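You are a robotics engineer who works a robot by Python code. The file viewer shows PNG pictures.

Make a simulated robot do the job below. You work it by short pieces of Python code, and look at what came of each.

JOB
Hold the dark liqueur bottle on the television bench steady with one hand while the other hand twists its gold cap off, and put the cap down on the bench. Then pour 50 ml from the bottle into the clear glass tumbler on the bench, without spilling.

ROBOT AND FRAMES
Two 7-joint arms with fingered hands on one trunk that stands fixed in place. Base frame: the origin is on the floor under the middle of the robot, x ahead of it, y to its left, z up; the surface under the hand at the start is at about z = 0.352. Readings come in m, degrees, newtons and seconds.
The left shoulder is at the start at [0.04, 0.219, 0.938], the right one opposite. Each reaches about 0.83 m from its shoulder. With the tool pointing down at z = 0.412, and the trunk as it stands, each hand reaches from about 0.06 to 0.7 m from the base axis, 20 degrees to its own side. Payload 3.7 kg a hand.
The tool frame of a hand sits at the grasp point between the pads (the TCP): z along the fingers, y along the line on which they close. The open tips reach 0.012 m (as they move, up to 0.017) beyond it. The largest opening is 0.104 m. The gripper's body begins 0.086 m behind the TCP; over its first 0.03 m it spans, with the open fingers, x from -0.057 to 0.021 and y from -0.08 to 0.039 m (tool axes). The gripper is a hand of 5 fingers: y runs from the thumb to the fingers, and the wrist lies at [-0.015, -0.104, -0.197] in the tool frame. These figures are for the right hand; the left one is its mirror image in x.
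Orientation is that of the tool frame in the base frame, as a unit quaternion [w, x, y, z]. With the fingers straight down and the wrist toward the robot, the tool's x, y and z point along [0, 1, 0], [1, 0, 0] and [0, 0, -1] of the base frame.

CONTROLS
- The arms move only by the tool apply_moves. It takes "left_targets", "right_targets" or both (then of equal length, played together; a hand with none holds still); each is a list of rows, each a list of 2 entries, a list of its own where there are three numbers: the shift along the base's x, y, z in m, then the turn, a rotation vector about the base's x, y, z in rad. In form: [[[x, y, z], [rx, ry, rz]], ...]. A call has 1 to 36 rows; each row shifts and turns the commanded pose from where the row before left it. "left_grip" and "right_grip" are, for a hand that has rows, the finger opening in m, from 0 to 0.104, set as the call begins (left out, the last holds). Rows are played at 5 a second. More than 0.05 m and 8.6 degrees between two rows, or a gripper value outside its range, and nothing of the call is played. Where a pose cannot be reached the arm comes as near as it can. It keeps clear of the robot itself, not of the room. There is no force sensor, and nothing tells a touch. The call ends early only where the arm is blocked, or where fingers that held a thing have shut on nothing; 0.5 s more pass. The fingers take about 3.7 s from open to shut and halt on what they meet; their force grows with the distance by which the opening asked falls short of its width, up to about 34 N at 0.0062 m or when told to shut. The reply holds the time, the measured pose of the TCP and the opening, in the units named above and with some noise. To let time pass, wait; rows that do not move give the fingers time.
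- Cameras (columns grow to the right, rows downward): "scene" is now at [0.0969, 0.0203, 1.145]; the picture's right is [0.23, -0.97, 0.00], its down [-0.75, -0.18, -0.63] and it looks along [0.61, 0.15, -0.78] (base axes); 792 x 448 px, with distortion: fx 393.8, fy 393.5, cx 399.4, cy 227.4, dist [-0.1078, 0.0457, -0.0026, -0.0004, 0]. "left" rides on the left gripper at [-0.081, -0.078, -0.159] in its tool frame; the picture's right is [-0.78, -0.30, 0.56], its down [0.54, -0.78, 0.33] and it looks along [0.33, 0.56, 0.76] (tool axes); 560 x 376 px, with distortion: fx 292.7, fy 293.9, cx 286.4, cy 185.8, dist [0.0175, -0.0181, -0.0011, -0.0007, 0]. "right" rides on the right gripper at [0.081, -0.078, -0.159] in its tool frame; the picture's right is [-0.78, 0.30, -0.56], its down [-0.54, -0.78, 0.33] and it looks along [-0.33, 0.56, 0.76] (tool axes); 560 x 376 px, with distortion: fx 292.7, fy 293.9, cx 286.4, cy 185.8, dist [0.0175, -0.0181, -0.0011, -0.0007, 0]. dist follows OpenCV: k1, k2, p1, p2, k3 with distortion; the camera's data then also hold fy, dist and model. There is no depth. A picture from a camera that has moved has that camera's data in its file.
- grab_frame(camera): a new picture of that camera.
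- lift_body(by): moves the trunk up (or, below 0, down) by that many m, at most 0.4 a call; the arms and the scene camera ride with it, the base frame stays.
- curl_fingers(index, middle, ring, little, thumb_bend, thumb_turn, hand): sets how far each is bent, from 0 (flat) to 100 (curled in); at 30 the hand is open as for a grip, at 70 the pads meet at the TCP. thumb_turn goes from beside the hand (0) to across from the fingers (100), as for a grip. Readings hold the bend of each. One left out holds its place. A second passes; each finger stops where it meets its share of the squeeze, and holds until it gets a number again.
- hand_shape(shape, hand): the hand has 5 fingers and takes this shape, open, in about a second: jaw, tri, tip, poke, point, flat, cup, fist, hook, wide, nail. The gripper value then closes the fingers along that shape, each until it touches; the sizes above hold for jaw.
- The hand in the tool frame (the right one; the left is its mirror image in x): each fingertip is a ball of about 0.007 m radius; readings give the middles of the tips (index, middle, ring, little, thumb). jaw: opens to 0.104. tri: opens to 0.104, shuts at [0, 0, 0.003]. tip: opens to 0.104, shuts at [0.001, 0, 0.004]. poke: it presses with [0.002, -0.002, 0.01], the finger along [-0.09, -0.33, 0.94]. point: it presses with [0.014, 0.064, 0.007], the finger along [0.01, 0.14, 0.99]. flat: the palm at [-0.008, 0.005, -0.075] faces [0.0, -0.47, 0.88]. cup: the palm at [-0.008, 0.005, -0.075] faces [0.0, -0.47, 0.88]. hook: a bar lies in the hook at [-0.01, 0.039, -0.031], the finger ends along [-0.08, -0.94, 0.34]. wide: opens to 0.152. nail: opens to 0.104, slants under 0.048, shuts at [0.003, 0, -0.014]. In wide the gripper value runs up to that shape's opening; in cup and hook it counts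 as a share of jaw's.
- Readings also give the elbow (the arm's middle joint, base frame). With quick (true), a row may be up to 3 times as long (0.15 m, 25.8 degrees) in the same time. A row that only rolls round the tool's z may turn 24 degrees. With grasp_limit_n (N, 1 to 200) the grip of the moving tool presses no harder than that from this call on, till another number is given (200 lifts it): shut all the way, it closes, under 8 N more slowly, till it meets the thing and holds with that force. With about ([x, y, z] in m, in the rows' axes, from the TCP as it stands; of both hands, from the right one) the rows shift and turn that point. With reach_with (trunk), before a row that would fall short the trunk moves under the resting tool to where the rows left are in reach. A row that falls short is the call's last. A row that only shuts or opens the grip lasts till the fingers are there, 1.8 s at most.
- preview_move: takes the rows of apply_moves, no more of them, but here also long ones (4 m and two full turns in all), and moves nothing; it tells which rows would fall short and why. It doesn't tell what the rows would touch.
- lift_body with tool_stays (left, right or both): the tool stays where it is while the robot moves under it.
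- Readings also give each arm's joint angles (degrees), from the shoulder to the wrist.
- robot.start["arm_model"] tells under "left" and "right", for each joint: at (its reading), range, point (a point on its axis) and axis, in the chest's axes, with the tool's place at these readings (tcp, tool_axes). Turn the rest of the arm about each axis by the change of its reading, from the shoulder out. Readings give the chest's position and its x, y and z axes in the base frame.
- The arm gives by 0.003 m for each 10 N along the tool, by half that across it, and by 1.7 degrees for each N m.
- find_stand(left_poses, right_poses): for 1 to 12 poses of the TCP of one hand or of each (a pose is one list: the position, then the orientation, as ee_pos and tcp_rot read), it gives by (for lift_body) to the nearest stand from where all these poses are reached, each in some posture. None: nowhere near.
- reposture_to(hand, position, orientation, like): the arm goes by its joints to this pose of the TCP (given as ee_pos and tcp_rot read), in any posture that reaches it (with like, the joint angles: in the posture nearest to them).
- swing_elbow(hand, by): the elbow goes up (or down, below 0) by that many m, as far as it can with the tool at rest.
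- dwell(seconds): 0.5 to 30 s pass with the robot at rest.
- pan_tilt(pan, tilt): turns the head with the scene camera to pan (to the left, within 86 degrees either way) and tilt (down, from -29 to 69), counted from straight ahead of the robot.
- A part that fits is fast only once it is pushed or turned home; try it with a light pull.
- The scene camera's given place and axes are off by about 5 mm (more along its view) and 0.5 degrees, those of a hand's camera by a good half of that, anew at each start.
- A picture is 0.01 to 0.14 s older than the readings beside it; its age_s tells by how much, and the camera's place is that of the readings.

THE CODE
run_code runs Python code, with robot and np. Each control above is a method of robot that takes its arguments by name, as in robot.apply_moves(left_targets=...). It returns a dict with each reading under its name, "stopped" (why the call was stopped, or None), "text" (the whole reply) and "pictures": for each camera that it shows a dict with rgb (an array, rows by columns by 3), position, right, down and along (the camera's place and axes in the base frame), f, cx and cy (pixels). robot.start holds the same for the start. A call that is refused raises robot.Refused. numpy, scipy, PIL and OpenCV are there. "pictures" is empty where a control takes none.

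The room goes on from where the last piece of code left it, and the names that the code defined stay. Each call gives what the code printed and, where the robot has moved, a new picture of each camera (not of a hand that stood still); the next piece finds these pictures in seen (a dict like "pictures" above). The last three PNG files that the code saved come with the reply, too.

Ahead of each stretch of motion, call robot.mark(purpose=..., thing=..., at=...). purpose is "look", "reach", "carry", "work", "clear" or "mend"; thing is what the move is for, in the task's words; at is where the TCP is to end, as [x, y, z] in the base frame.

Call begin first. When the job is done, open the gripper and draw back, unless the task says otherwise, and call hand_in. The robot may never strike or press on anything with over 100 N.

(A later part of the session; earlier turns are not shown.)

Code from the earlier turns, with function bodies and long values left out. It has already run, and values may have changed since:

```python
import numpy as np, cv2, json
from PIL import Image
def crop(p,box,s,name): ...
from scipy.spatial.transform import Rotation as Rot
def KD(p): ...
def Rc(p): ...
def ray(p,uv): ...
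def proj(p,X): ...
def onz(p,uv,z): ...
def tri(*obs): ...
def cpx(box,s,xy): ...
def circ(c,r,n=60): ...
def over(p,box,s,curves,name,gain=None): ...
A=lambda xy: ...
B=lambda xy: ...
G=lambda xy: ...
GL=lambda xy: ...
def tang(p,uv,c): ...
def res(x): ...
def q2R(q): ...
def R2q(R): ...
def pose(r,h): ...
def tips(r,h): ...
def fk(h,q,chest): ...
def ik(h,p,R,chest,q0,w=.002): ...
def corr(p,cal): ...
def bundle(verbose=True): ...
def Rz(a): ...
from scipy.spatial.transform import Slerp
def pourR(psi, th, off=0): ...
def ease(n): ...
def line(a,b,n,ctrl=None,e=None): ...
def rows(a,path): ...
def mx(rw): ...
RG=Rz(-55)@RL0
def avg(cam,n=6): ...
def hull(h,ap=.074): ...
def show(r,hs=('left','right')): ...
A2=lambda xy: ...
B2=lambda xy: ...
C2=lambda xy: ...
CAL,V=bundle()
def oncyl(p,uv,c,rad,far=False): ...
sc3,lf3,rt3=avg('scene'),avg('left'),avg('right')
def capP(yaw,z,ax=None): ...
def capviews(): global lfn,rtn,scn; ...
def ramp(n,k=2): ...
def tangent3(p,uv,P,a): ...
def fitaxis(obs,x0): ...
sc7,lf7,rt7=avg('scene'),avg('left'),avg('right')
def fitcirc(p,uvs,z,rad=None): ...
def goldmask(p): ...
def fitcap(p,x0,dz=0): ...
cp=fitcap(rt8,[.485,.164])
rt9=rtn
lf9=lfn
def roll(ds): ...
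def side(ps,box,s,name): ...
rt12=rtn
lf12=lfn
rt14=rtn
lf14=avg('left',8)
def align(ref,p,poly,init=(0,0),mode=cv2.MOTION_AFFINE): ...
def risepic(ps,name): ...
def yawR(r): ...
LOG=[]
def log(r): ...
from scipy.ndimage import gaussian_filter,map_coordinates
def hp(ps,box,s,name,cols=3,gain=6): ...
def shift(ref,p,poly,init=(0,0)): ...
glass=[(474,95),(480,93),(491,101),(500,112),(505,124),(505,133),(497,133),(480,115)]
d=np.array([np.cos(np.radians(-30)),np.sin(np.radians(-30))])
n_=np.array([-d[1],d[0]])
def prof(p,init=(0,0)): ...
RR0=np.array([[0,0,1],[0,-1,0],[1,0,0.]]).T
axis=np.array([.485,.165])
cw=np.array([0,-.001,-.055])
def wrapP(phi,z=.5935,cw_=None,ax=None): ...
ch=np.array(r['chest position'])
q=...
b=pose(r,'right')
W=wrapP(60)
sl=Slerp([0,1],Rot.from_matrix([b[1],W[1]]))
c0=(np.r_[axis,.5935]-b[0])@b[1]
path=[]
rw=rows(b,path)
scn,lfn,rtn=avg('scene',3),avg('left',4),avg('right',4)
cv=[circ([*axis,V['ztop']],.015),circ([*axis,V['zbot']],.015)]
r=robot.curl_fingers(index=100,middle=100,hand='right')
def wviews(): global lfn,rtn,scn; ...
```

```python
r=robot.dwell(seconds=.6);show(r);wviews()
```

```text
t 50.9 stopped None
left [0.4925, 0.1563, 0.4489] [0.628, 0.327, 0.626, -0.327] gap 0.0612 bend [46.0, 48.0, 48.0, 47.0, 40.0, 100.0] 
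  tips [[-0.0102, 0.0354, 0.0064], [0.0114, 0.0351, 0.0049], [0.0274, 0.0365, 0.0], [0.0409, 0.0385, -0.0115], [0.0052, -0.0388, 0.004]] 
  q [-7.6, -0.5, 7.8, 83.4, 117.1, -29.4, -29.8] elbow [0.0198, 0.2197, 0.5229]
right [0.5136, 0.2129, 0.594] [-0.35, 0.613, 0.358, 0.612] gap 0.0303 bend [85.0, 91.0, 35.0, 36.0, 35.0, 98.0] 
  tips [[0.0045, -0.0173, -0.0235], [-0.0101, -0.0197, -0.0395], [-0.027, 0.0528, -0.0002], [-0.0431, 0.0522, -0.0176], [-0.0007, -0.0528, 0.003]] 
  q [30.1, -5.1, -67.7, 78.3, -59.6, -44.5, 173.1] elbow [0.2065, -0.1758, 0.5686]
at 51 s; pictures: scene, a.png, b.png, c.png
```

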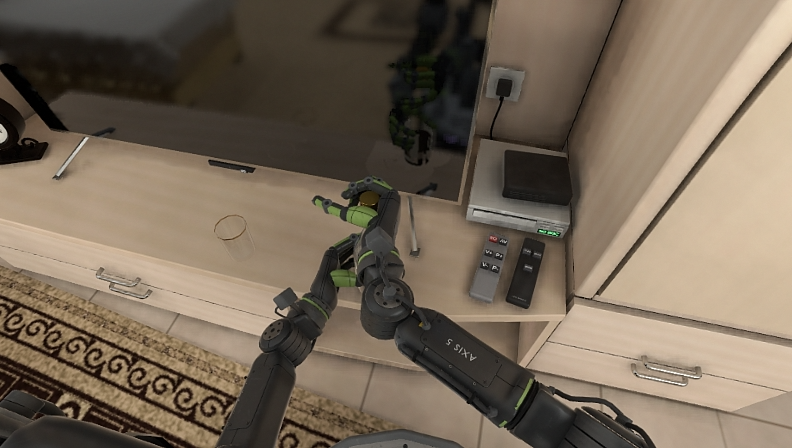

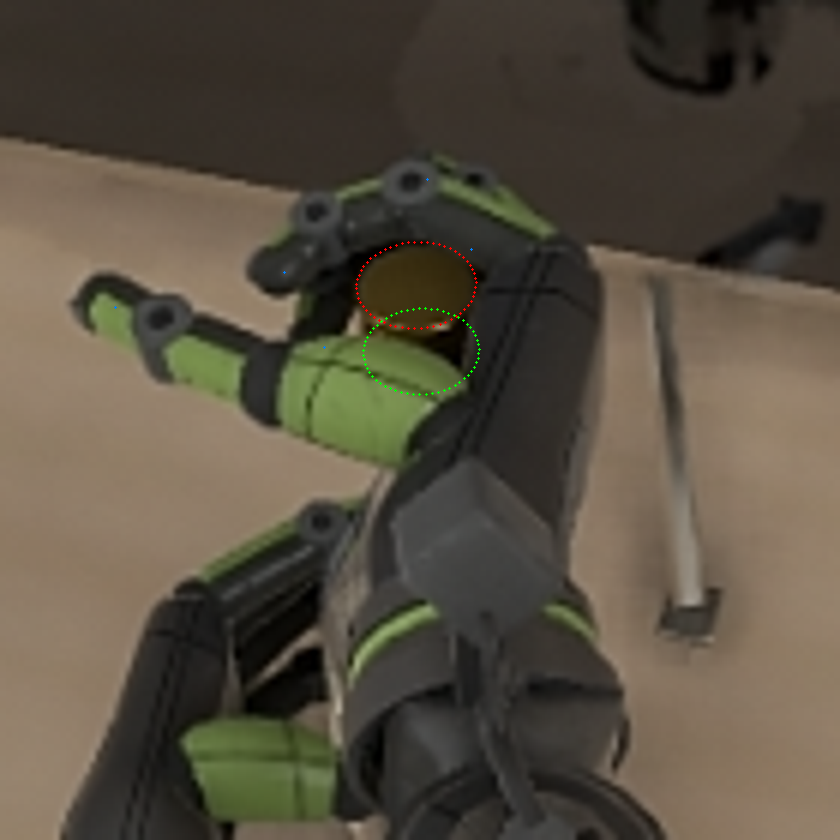

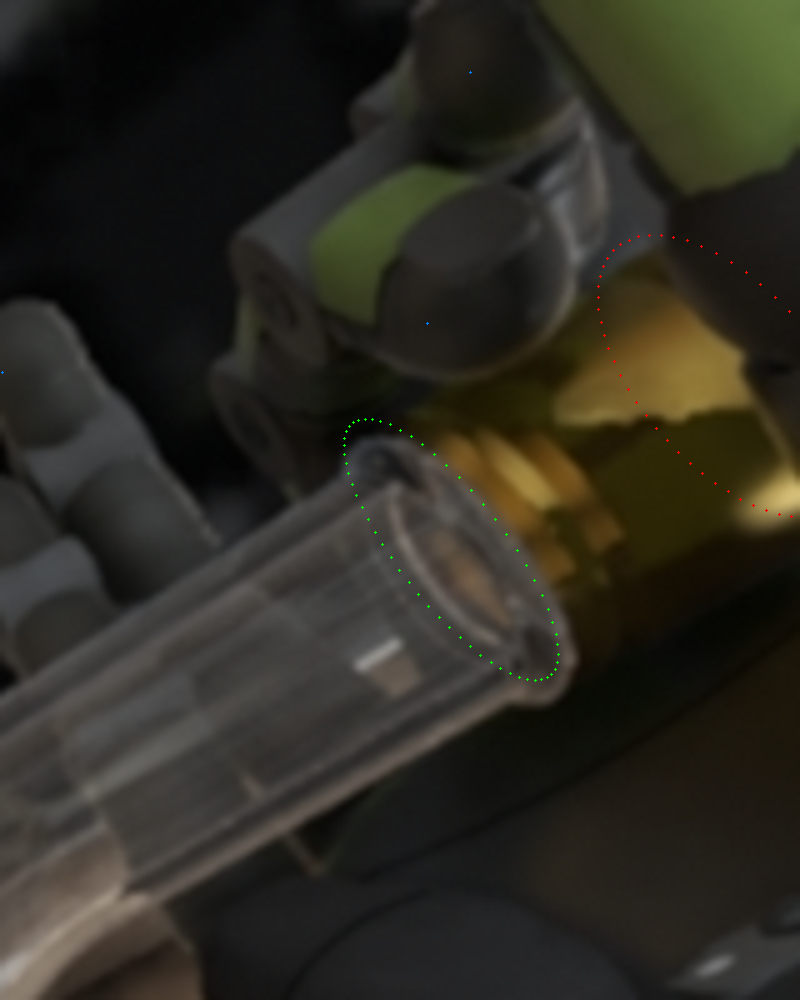

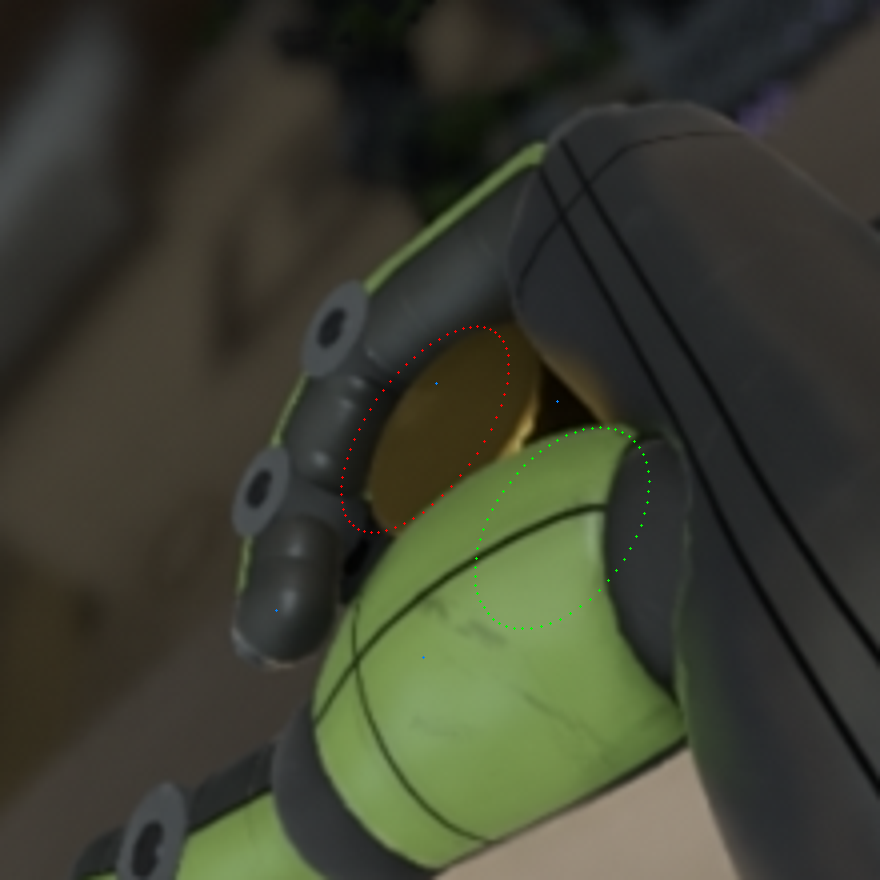

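```python
r=robot.curl_fingers(index=100,middle=100,thumb_bend=85,thumb_turn=100,hand='right');show(r,['right'])
r=robot.dwell(seconds=.8);show(r);wviews()
```

```text
t 52.2 stopped None
right [0.5133, 0.2144, 0.5938] [-0.35, 0.613, 0.355, 0.613] gap 0.0265 bend [92.0, 96.0, 35.0, 36.0, 82.0, 100.0] 
  tips [[0.0045, -0.008, -0.0437], [-0.0102, -0.0145, -0.0501], [-0.027, 0.0528, -0.0002], [-0.0431, 0.0522, -0.0176], [0.0029, 0.0076, -0.0052]] 
  q [29.9, -5.3, -67.7, 78.1, -59.9, -44.8, 173.2] elbow [0.204, -0.1669, 0.5691]
t 53.0 stopped None
left [0.4929, 0.1551, 0.4508] [0.627, 0.329, 0.627, -0.326] gap 0.0613 bend [47.0, 49.0, 48.0, 47.0, 40.0, 100.0] 
  tips [[-0.0107, 0.0343, 0.0055], [0.0121, 0.0343, 0.0055], [0.0274, 0.0365, 0.0], [0.041, 0.0398, -0.0109], [0.0052, -0.0388, 0.004]] 
  q [-7.6, -0.7, 7.7, 83.6, 116.8, -29.2, -30.0] elbow [0.0172, 0.2192, 0.5205]
right [0.5135, 0.2143, 0.5935] [-0.349, 0.613, 0.356, 0.613] gap 0.0293 bend [93.0, 96.0, 35.0, 36.0, 81.0, 100.0] 
  tips [[0.005, -0.0082, -0.0469], [-0.0101, -0.0128, -0.0497], [-0.027, 0.0528, -0.0002], [-0.0431, 0.0522, -0.0176], [0.0042, 0.0083, -0.0056]] 
  q [29.9, -5.3, -67.7, 78.1, -59.8, -44.8, 173.0] elbow [0.204, -0.1669, 0.5691]
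at 53 s; pictures: scene, a.png, b.png, c.png
```

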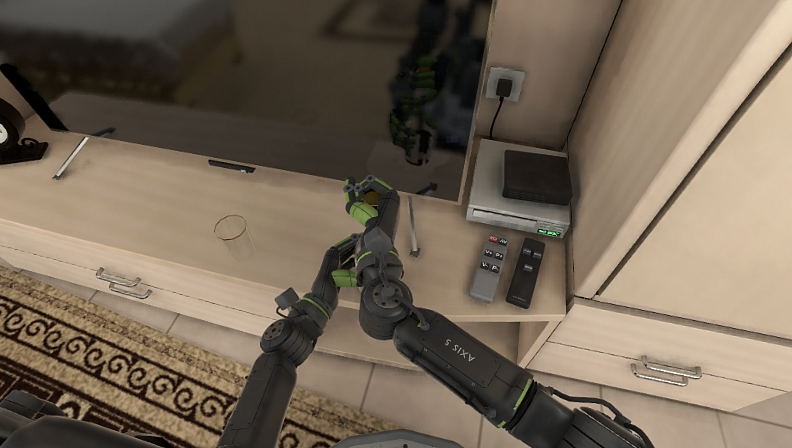

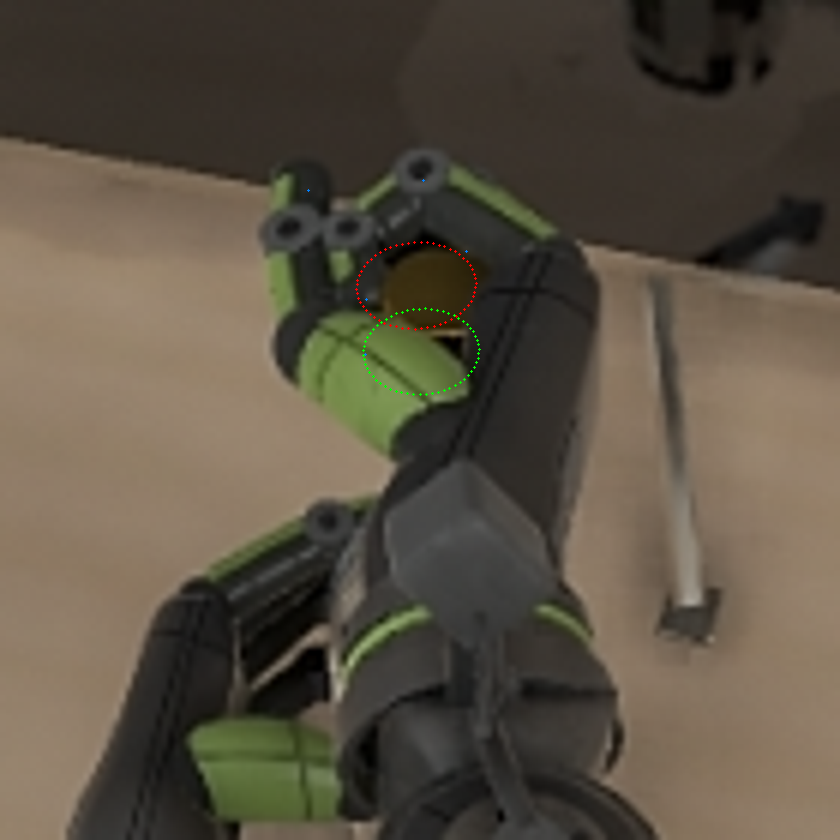

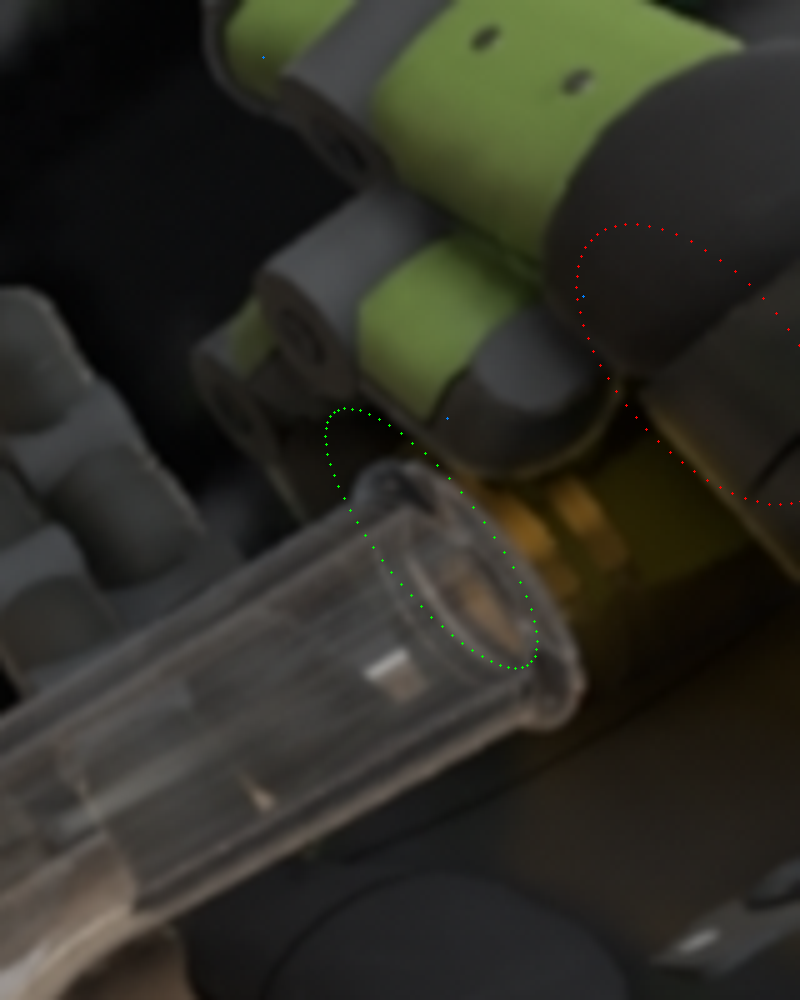

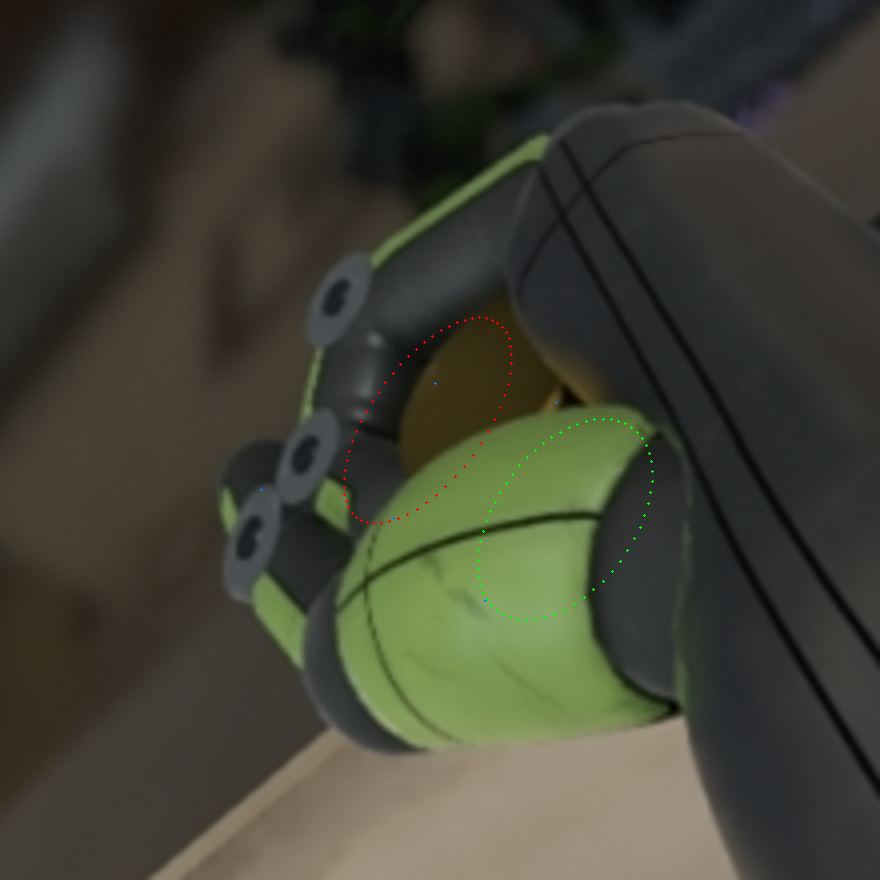

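```python
cw=np.array([0,.005,-.0595]);cmdR=W
robot.mark(purpose="work",thing="gold cap",at=wrapP(135)[0].tolist())
def goR(path,**kw):
    global r,cmdR
    r=robot.apply_moves(right_targets=rows(cmdR,path),**kw);cmdR=path[-1]
    p,R=pose(r,'right');print(r['t'],r['stopped'],'Rerr',((p-cmdR[0])*1000).round(1),np.degrees(Rot.from_matrix(R@cmdR[1].T).as_rotvec()).round(2),'L',np.degrees(Rot.from_matrix(pose(r,'left')[1]@RG.T).as_rotvec()).round(2),r['right_bend'],r['right_finger_gap'])
L2=[lfn];print(prof(lfn,(0,5)))
for seq in([61,63,66,70],[73,77,81,84]):
    goR([wrapP(a) for a in seq]);L2.append(avg('left',4));print(prof(L2[-1]))
show(r);wviews()
side(L2,(150,150,350,376),3,'c.png')
```

```text
(array([1.85, 5.02]), array([6. , 6.3, 6.5, 8.1, 8.2, 8.3]), np.float64(7.23))
54.2 None Rerr [ 0.4  1.1 -1.3] [-0.44 -0.21 -0.33] L [-0.07 -0.14  0.28] [93.0, 96.0, 35.0, 36.0, 81.0, 100.0] 0.0289
(array([0.77, 2.  ]), array([6. , 6.3, 6.6, 8. , 8. , 8.1]), np.float64(7.17))
55.3 None Rerr [ 1.4  0.  -0.1] [-0.19 -0.28 -0.48] L [ 0.03 -0.11  0.38] [93.0, 96.0, 35.0, 36.0, 81.0, 100.0] 0.0288
(array([1.06, 2.56]), array([-10. ,   7.2,   7.1,   8.2,   8.1,   8. ]), np.float64(4.77))
t 55.3 stopped None
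left [0.4929, 0.1562, 0.4492] [0.629, 0.325, 0.628, -0.324] gap 0.0613 bend [47.0, 49.0, 48.0, 47.0, 40.0, 100.0] 
  tips [[-0.0107, 0.0343, 0.0055], [0.0121, 0.0343, 0.0055], [0.028, 0.0358, 0.0], [0.041, 0.0382, -0.0106], [0.0052, -0.0388, 0.004]] 
  q [-7.8, -0.8, 7.8, 84.0, 116.9, -28.9, -29.8] elbow [0.0156, 0.2172, 0.5201]
right [0.4876, 0.2247, 0.5934] [-0.469, 0.527, 0.473, 0.528] gap 0.0288 bend [93.0, 96.0, 35.0, 36.0, 81.0, 100.0] 
  tips [[0.0059, -0.0071, -0.047], [-0.0101, -0.0128, -0.0497], [-0.027, 0.0528, -0.0002], [-0.0431, 0.0522, -0.0176], [0.0042, 0.0083, -0.0056]] 
  q [32.5, 2.7, -64.9, 81.2, -48.0, -16.5, 167.4] elbow [0.2183, -0.2171, 0.5719]
at 55 s; pictures: scene, right, a.png, b.png, c.png
```

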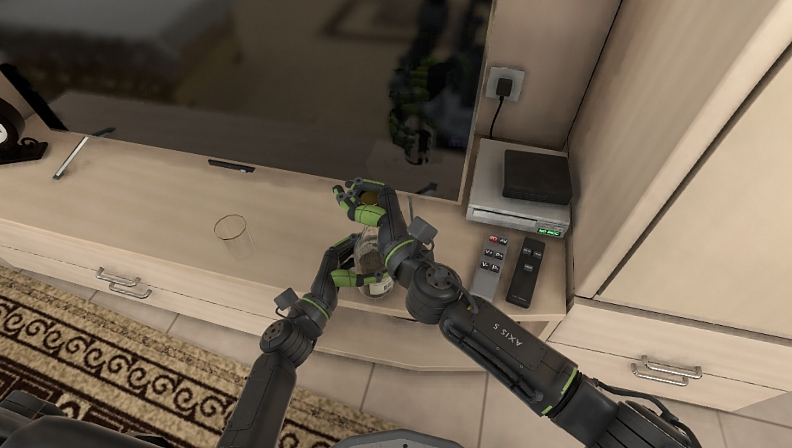

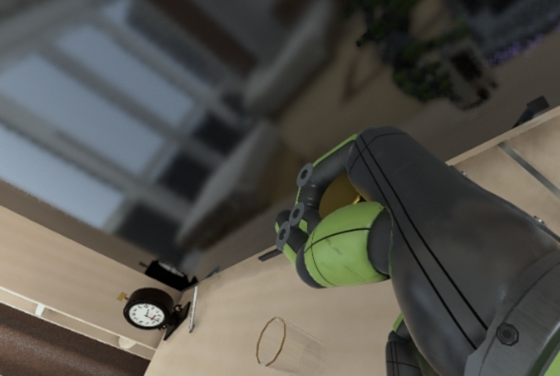

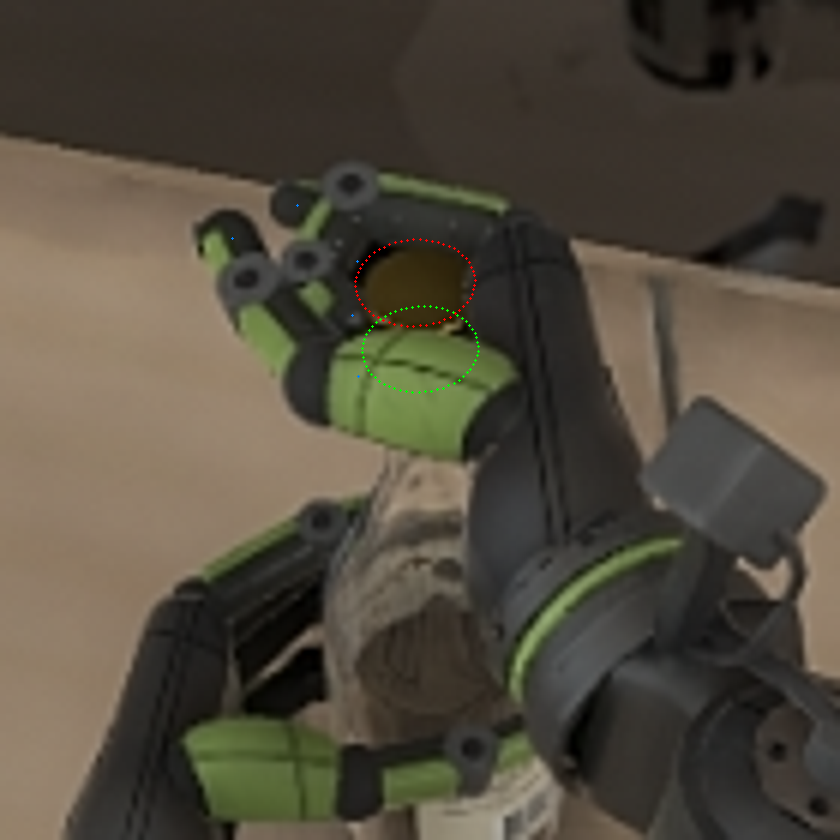

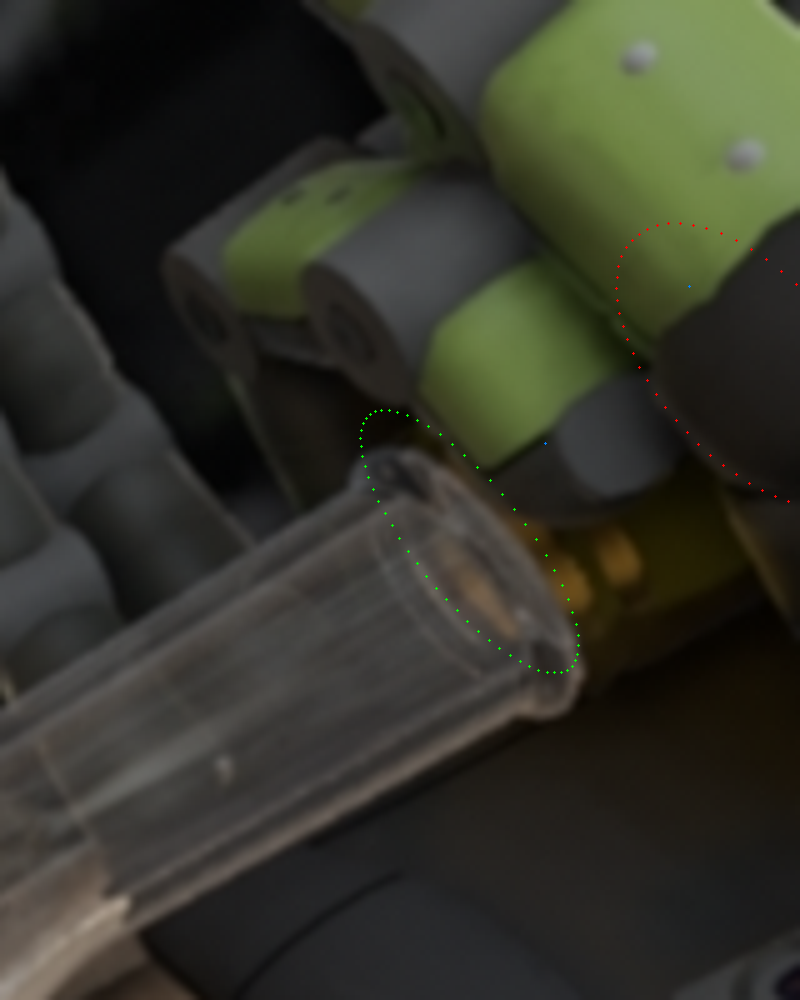

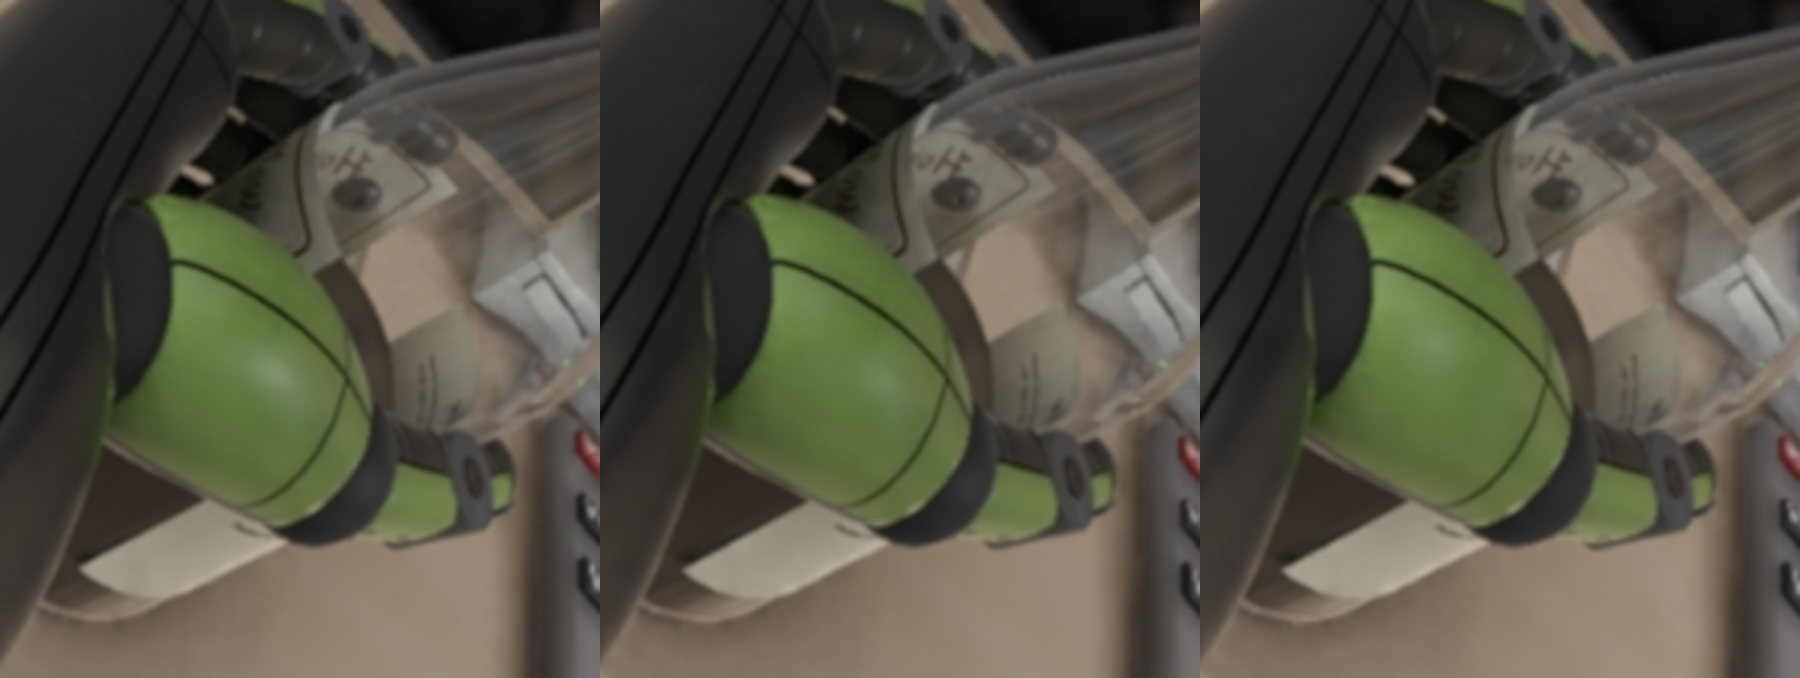

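```python
path=[wrapP(84+51*s,.5935+.0008*s) for s in ramp(9)]
pv=robot.preview_move(right_targets=rows(cmdR,path))['text'];print(pv)
if pv.startswith('every'):
    goR(path);L2.append(avg('left',8));print(prof(L2[-1]));show(r);wviews()
def sideg(ps,box,s,name,gam=.6):
    ims=[cv2.resize((255*(p['rgbf'][box[1]:box[3],box[0]:box[2]]/255)**gam).astype(np.uint8),None,fx=s,fy=s,interpolation=cv2.INTER_CUBIC) for p in ps];Image.fromarray(np.hstack(ims)).save(name)
sideg([L2[0],L2[2],L2[-1]],(470,75,545,155),8,'c.png')
```

```text
every row is in reach
right fingertips at the last pose, as now bent (base frame): [[0.468, 0.166, 0.599], [0.466, 0.16, 0.583], [0.477, 0.242, 0.566], [0.488, 0.229, 0.55], [0.449, 0.206, 0.597]]
57.5 None Rerr [-0.5  0.2 -0.8] [ 0.12 -0.14 -0.26] L [0.   0.   0.28] [93.0, 96.0, 35.0, 36.0, 81.0, 100.0] 0.0288
(array([0.69, 2.53]), array([6.5, 6.9, 7.4, 8.7, 8.6, 8.6]), np.float64(7.78))
t 57.5 stopped None
left [0.4929, 0.1557, 0.4499] [0.628, 0.325, 0.628, -0.325] gap 0.0613 bend [47.0, 49.0, 48.0, 47.0, 40.0, 100.0] 
  tips [[-0.0107, 0.0343, 0.0055], [0.0121, 0.0343, 0.0055], [0.028, 0.0358, 0.0], [0.041, 0.0382, -0.0106], [0.0052, -0.0388, 0.004]] 
  q [-7.7, -0.8, 7.8, 83.7, 116.9, -29.0, -29.9] elbow [0.0174, 0.2179, 0.5201]
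right [0.4389, 0.2037, 0.5935] [-0.652, 0.271, 0.653, 0.273] gap 0.0288 bend [93.0, 96.0, 35.0, 36.0, 81.0, 100.0] 
  tips [[0.0059, -0.0071, -0.047], [-0.0101, -0.0128, -0.0497], [-0.027, 0.0528, -0.0002], [-0.0431, 0.0522, -0.0176], [0.0038, 0.0089, -0.0069]] 
  q [57.3, 1.5, -82.8, 48.2, -14.4, 51.1, 157.6] elbow [0.3084, -0.2087, 0.6684]
at 57 s; pictures: scene, right, a.png, b.png, c.png
```

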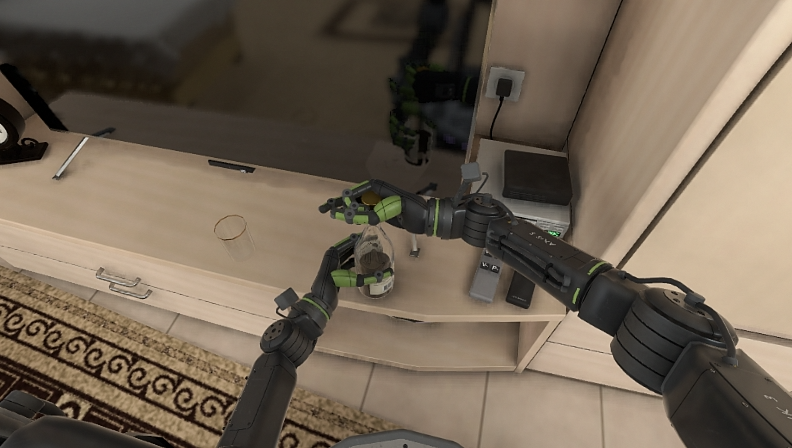

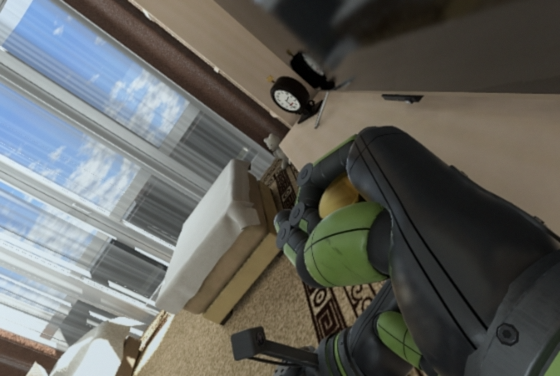

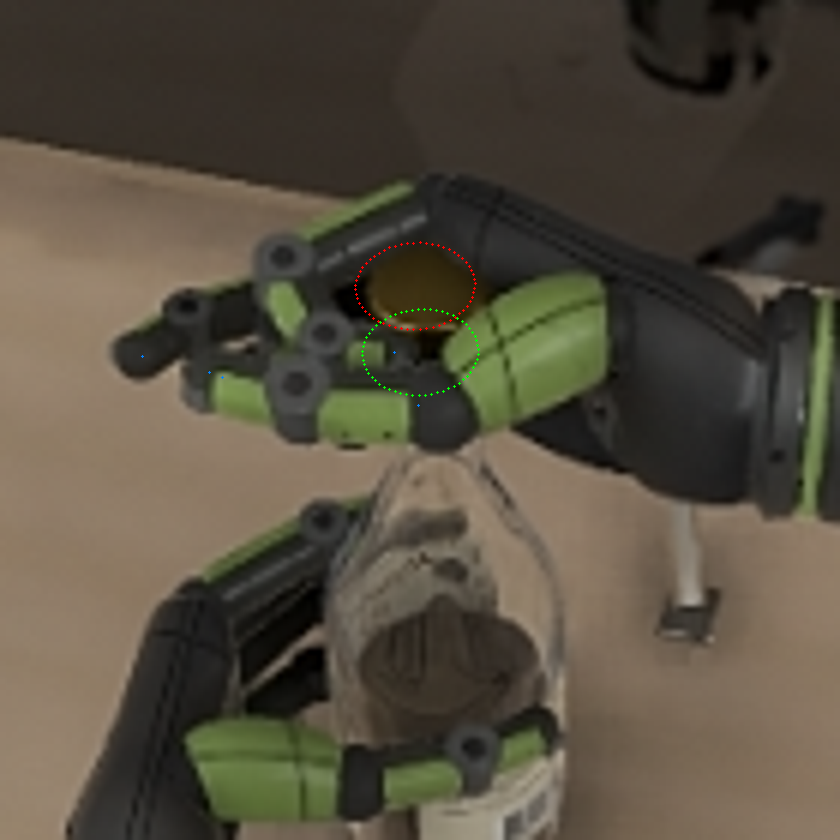

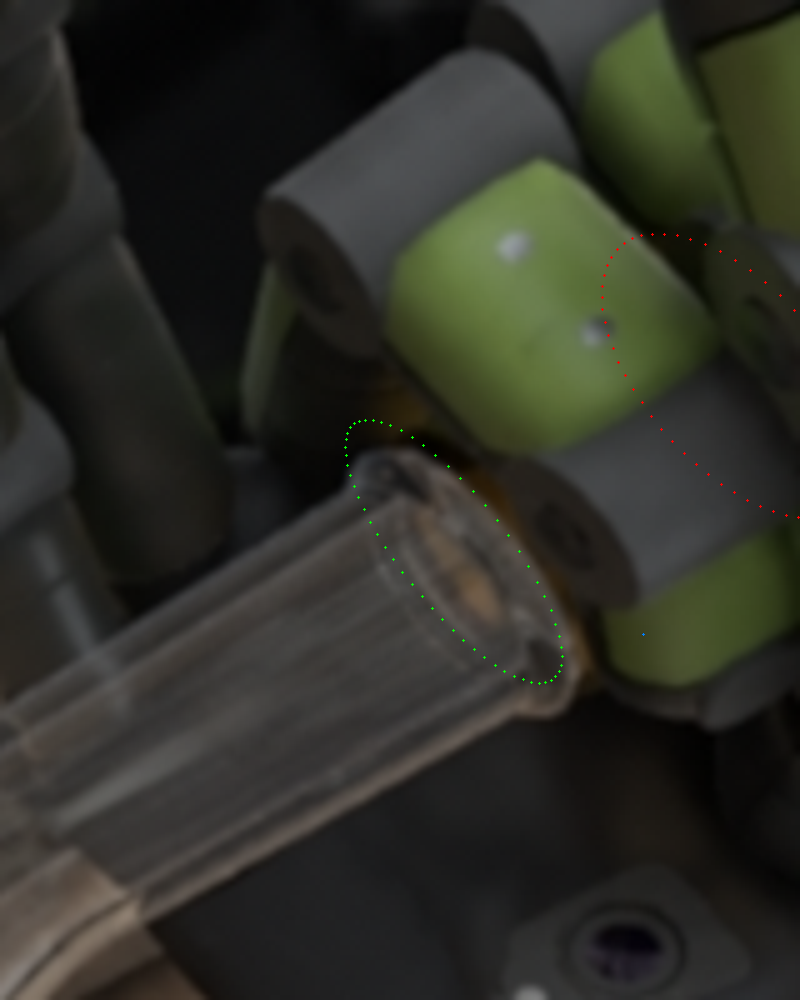

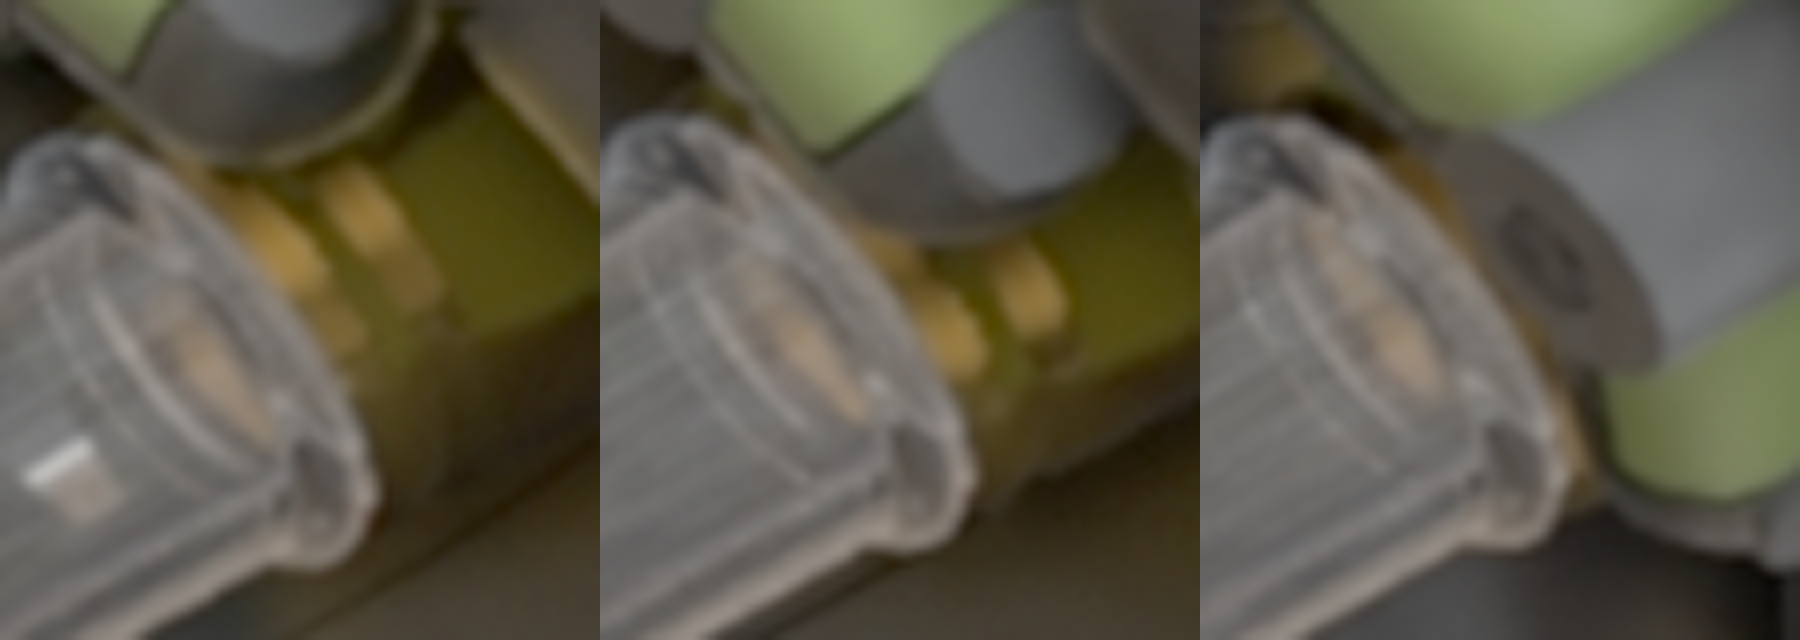

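```python
r=robot.curl_fingers(index=62,middle=62,thumb_bend=35,thumb_turn=100,hand='right');show(r)
lf16=avg('left',8);print(prof(lf16))
sideg([lf14,L2[0],lf16],(470,55,545,155),8,'c.png')
risepic([lf3,lf14,lf16],'b.png')
```

```text
t 59.4 stopped None
left [0.4926, 0.1561, 0.4489] [0.628, 0.326, 0.627, -0.327] gap 0.0613 bend [47.0, 49.0, 48.0, 47.0, 40.0, 100.0] 
  tips [[-0.0107, 0.0343, 0.0055], [0.0121, 0.0343, 0.0055], [0.028, 0.0358, 0.0], [0.041, 0.0382, -0.0106], [0.0052, -0.0388, 0.004]] 
  q [-7.6, -0.5, 7.8, 83.5, 117.1, -29.3, -29.7] elbow [0.016, 0.2164, 0.5221]
right [0.439, 0.2037, 0.5921] [-0.652, 0.269, 0.654, 0.273] gap 0.0418 bend [76.0, 69.0, 35.0, 36.0, 36.0, 98.0] 
  tips [[0.0065, 0.0008, -0.0118], [-0.0109, 0.0133, -0.0004], [-0.027, 0.0528, -0.0002], [-0.0431, 0.0522, -0.0176], [-0.0001, -0.0534, 0.0032]] 
  q [57.4, 1.2, -82.8, 47.5, -14.5, 51.5, 157.5] elbow [0.31, -0.2062, 0.6709]
(array([0.17, 0.53]), array([5.7, 6. , 6.4, 8.1, 7.9, 7.8]), np.float64(6.98))
[0. 0. 0. 0. 0. 0. 1. 0.]
[ 5.486   8.355   1.1533 -1.1169  1.6728 -0.5047  0.931   2.9673]
[-2.6967 -2.8649 -8.465   7.6147 -2.0057 -3.9569  0.4971 47.5759]
at 59 s; pictures: scene, right, c.png, b.png
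```

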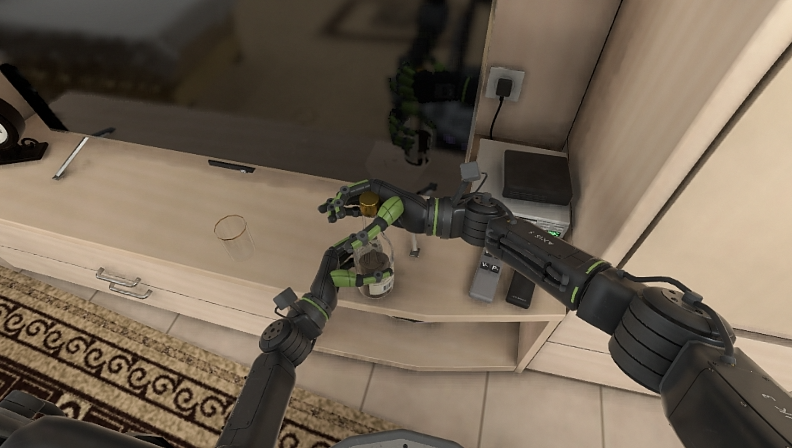

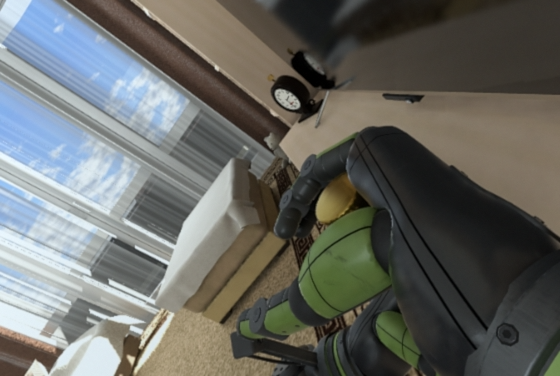

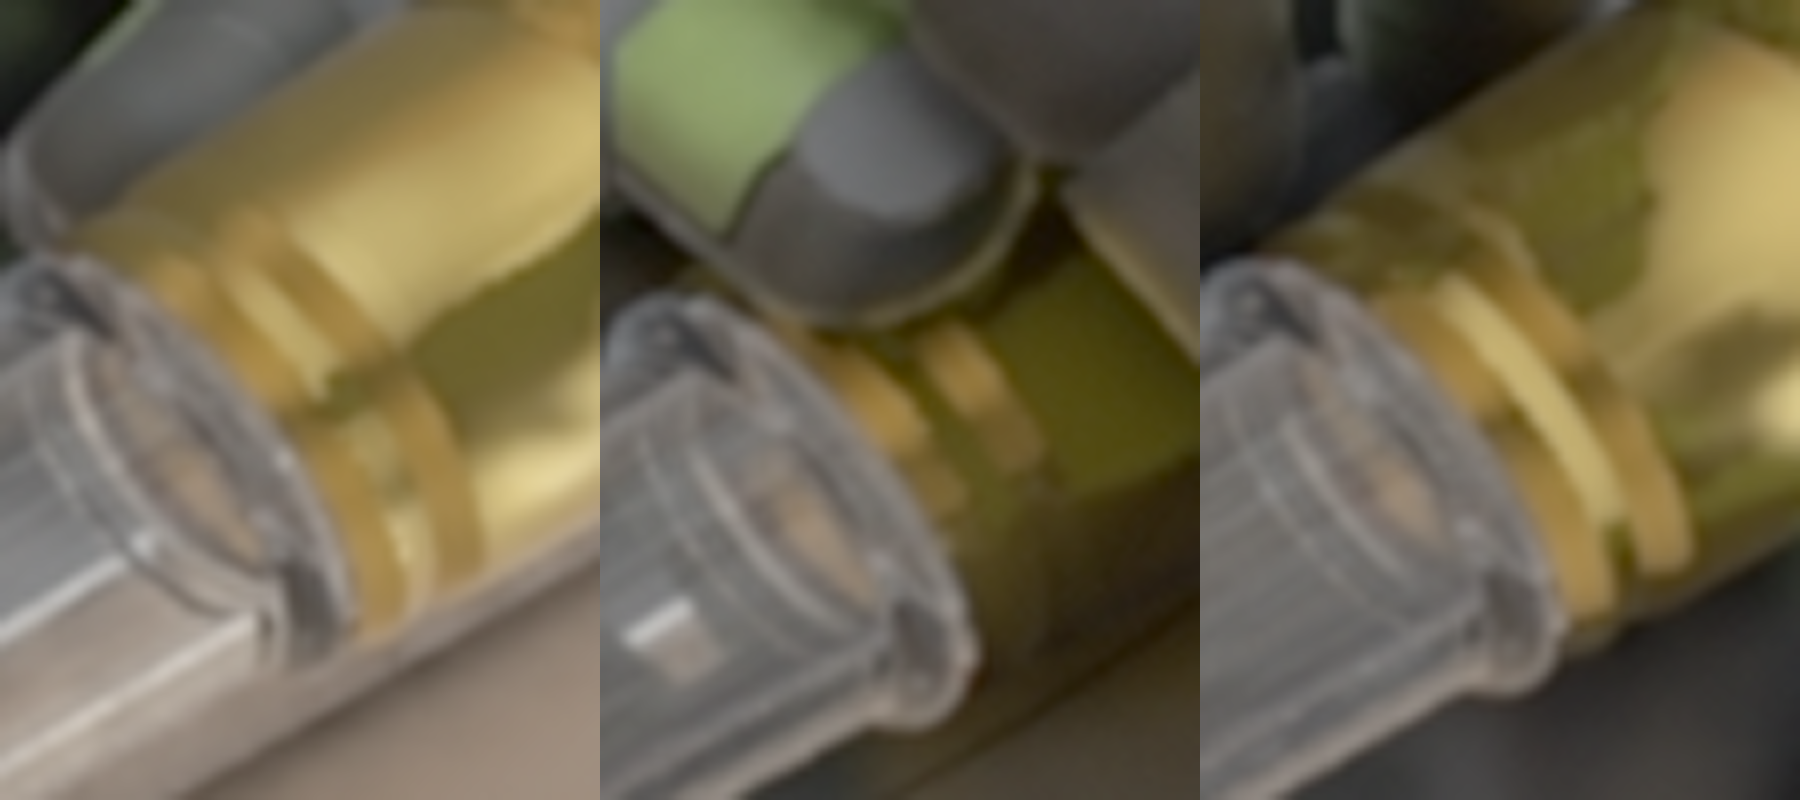

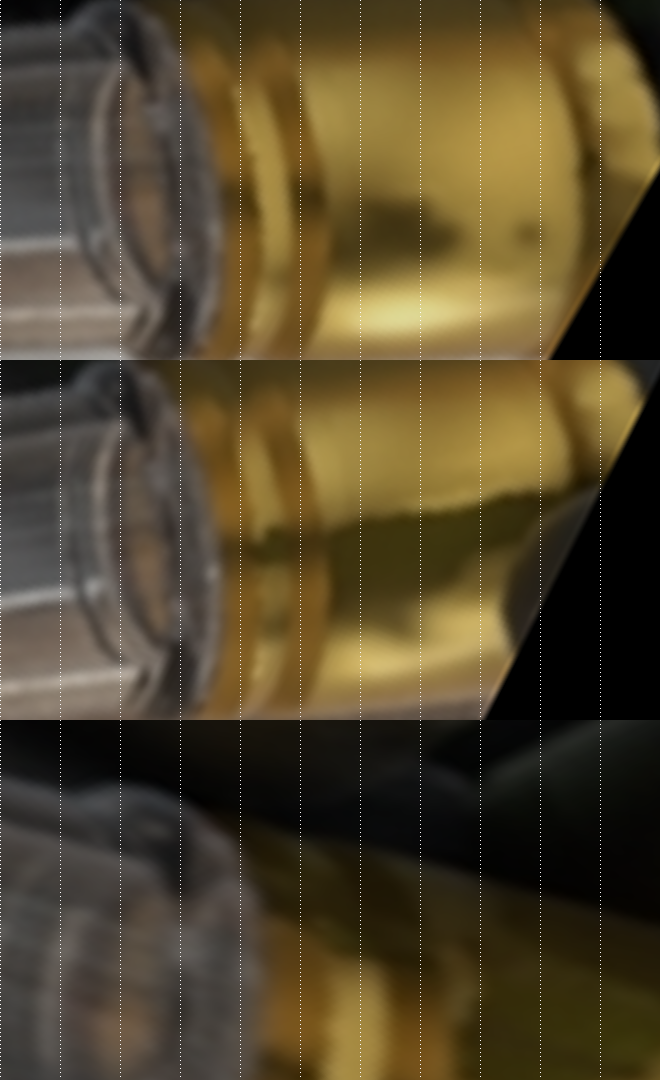

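```python
def strip(p,init=(0,0),w=16):
    s=shift(lf14,p,glass,init);o=np.array([497,110.])+s-d*20-n_*w
    T=np.c_[d/14,n_/4,o]
    im=cv2.warpAffine(p['rgbf'].astype(np.float32),T,(14*60,8*w),flags=cv2.INTER_CUBIC|cv2.WARP_INVERSE_MAP)
    return (255*(np.clip(im,0,255)/255)**.7).astype(np.uint8)
def grooves(p,init=(0,0)):
    s=shift(lf14,p,glass,init);o=np.array([497,110.])+s;t=np.arange(8,34,.05);out=[]
    for k in range(-10,13,2):
        xy=o+n_*k+t[:,None]*d;v=np.array([map_coordinates(p['rgbf'][...,j],[xy[:,1],xy[:,0]],order=3) for j in range(3)])
        h=v[1]/v[0];out.append(np.gradient(gaussian_filter(h,10)))
    return np.array(out)
g0=grooves(lf14)
def rise(p,init=(0,0)):
    g1=grooves(p,init);cc=[np.sum(g0*np.roll(g1,-k,1)) for k in range(-60,200)];return (np.argmax(cc)-60)*.05
allp=[('lf3',lf3,(-5,-8)),('lf7',lf7,(0,0)),('lf9',lf9,(0,0)),('lf12',lf12,(0,0)),('lf14',lf14,(0,0))]+[('log%d'%i,l[2],(0,0)) for i,l in enumerate(LOG)]+[('w0',L2[0],(0,5)),('w1',L2[1],(0,2)),('w2',L2[2],(0,2)),('lf16',lf16,(0,0))]
print([(n,round(rise(p,i),2)) for n,p,i in allp])
im=np.vstack([strip(p,i) for n,p,i in allp if n in('lf3','lf7','lf12','lf14','log5','w0','w2','lf16')]);im[::4,::70]=255;Image.fromarray(im).save('a.png')
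```

```text
[('lf3', np.float64(-0.35)), ('lf7', np.float64(-0.2)), ('lf9', np.float64(-0.2)), ('lf12', np.float64(-0.15)), ('lf14', np.float64(0.0)), ('log0', np.float64(0.0)), ('log1', np.float64(-0.05)), ('log2', np.float64(0.0)), ('log3', np.float64(-0.1)), ('log4', np.float64(0.0)), ('log5', np.float64(-0.05)), ('w0', np.float64(-0.1)), ('w1', np.float64(0.1)), ('w2', np.float64(0.3)), ('lf16', np.float64(0.1))]
at 59 s; pictures: a.png
```

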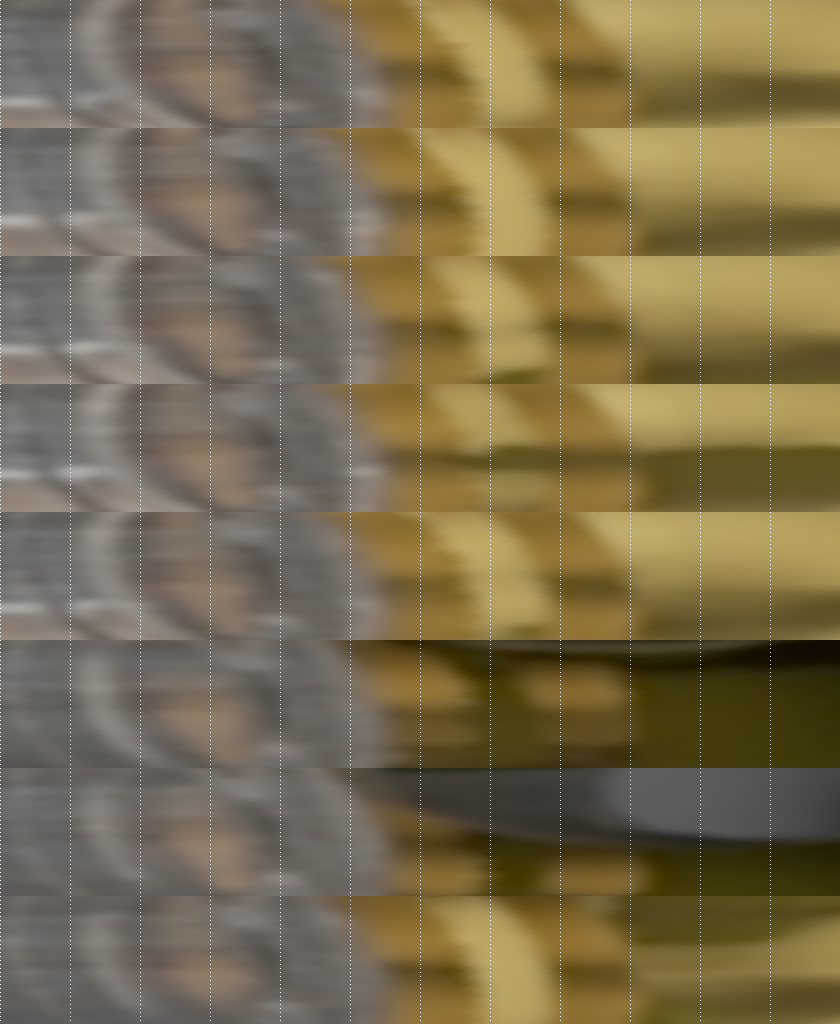

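```python
from scipy.interpolate import splprep,splev
bp=np.array([(140,790),(220,780),(320,790),(400,840),(450,890),(500,950)],float);bp=np.c_[510+bp[:,0]/10,34+(bp[:,1]-600)/10]
tck,_=splprep(bp.T,s=.5);u=np.linspace(0,1,400);cx_=np.array(splev(u,tck)).T
def band(p,init=(0,0)):
    s=shift(lf14,p,glass,init)*1.1;t=np.linspace(-8,8,70)
    xy=cx_[None]+s+t[:,None,None]*d
    v=map_coordinates(p['rgbf'][...,:2].mean(2),[xy[...,1],xy[...,0]],order=3,mode='nearest')
    v=np.log(v+5);v=v-gaussian_filter(v,(0,25));return cv2.resize(np.clip(128+v*1100,0,255).astype(np.uint8),None,fx=2,fy=1)
sel=[a for a in allp if a[0][0]!='w']
im=np.vstack([band(p,i) for n,p,i in sel])
for k,a in enumerate(sel): cv2.putText(im,a[0],(3,k*70+20),0,.6,255,2)
Image.fromarray(im).save('a.png')
def rband(p):
    cp2=fitcap(p,cp);q=corr(p,CAL);a0=np.arctan2(*(q['position'][:2]-cp2)[::-1]);th=a0+np.radians(np.linspace(-100,100,1000));zz=np.linspace(.611,.595,100)
    X=np.array([[cp2[0]+.0148*np.cos(th),cp2[1]+.0148*np.sin(th),np.full(1000,z)] for z in zz]).transpose(0,2,1).reshape(-1,3);uv=proj(q,X)
    v=map_coordinates(p['rgbf'][...,:2].mean(2),[uv[:,1],uv[:,0]],order=3).reshape(100,1000);v=np.log(v+5);v=v-gaussian_filter(v,(0,35));return np.clip(128+v*900,0,255).astype(np.uint8)
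Image.fromarray(np.vstack([rband(p) for p in [rt9,rt12,rt14]+[l[1] for l in LOG]])).save('b.png')
sideg([lf16],(430,0,560,160),6,'c.png')
```

```text
at 59 s; pictures: a.png, b.png, c.png
```

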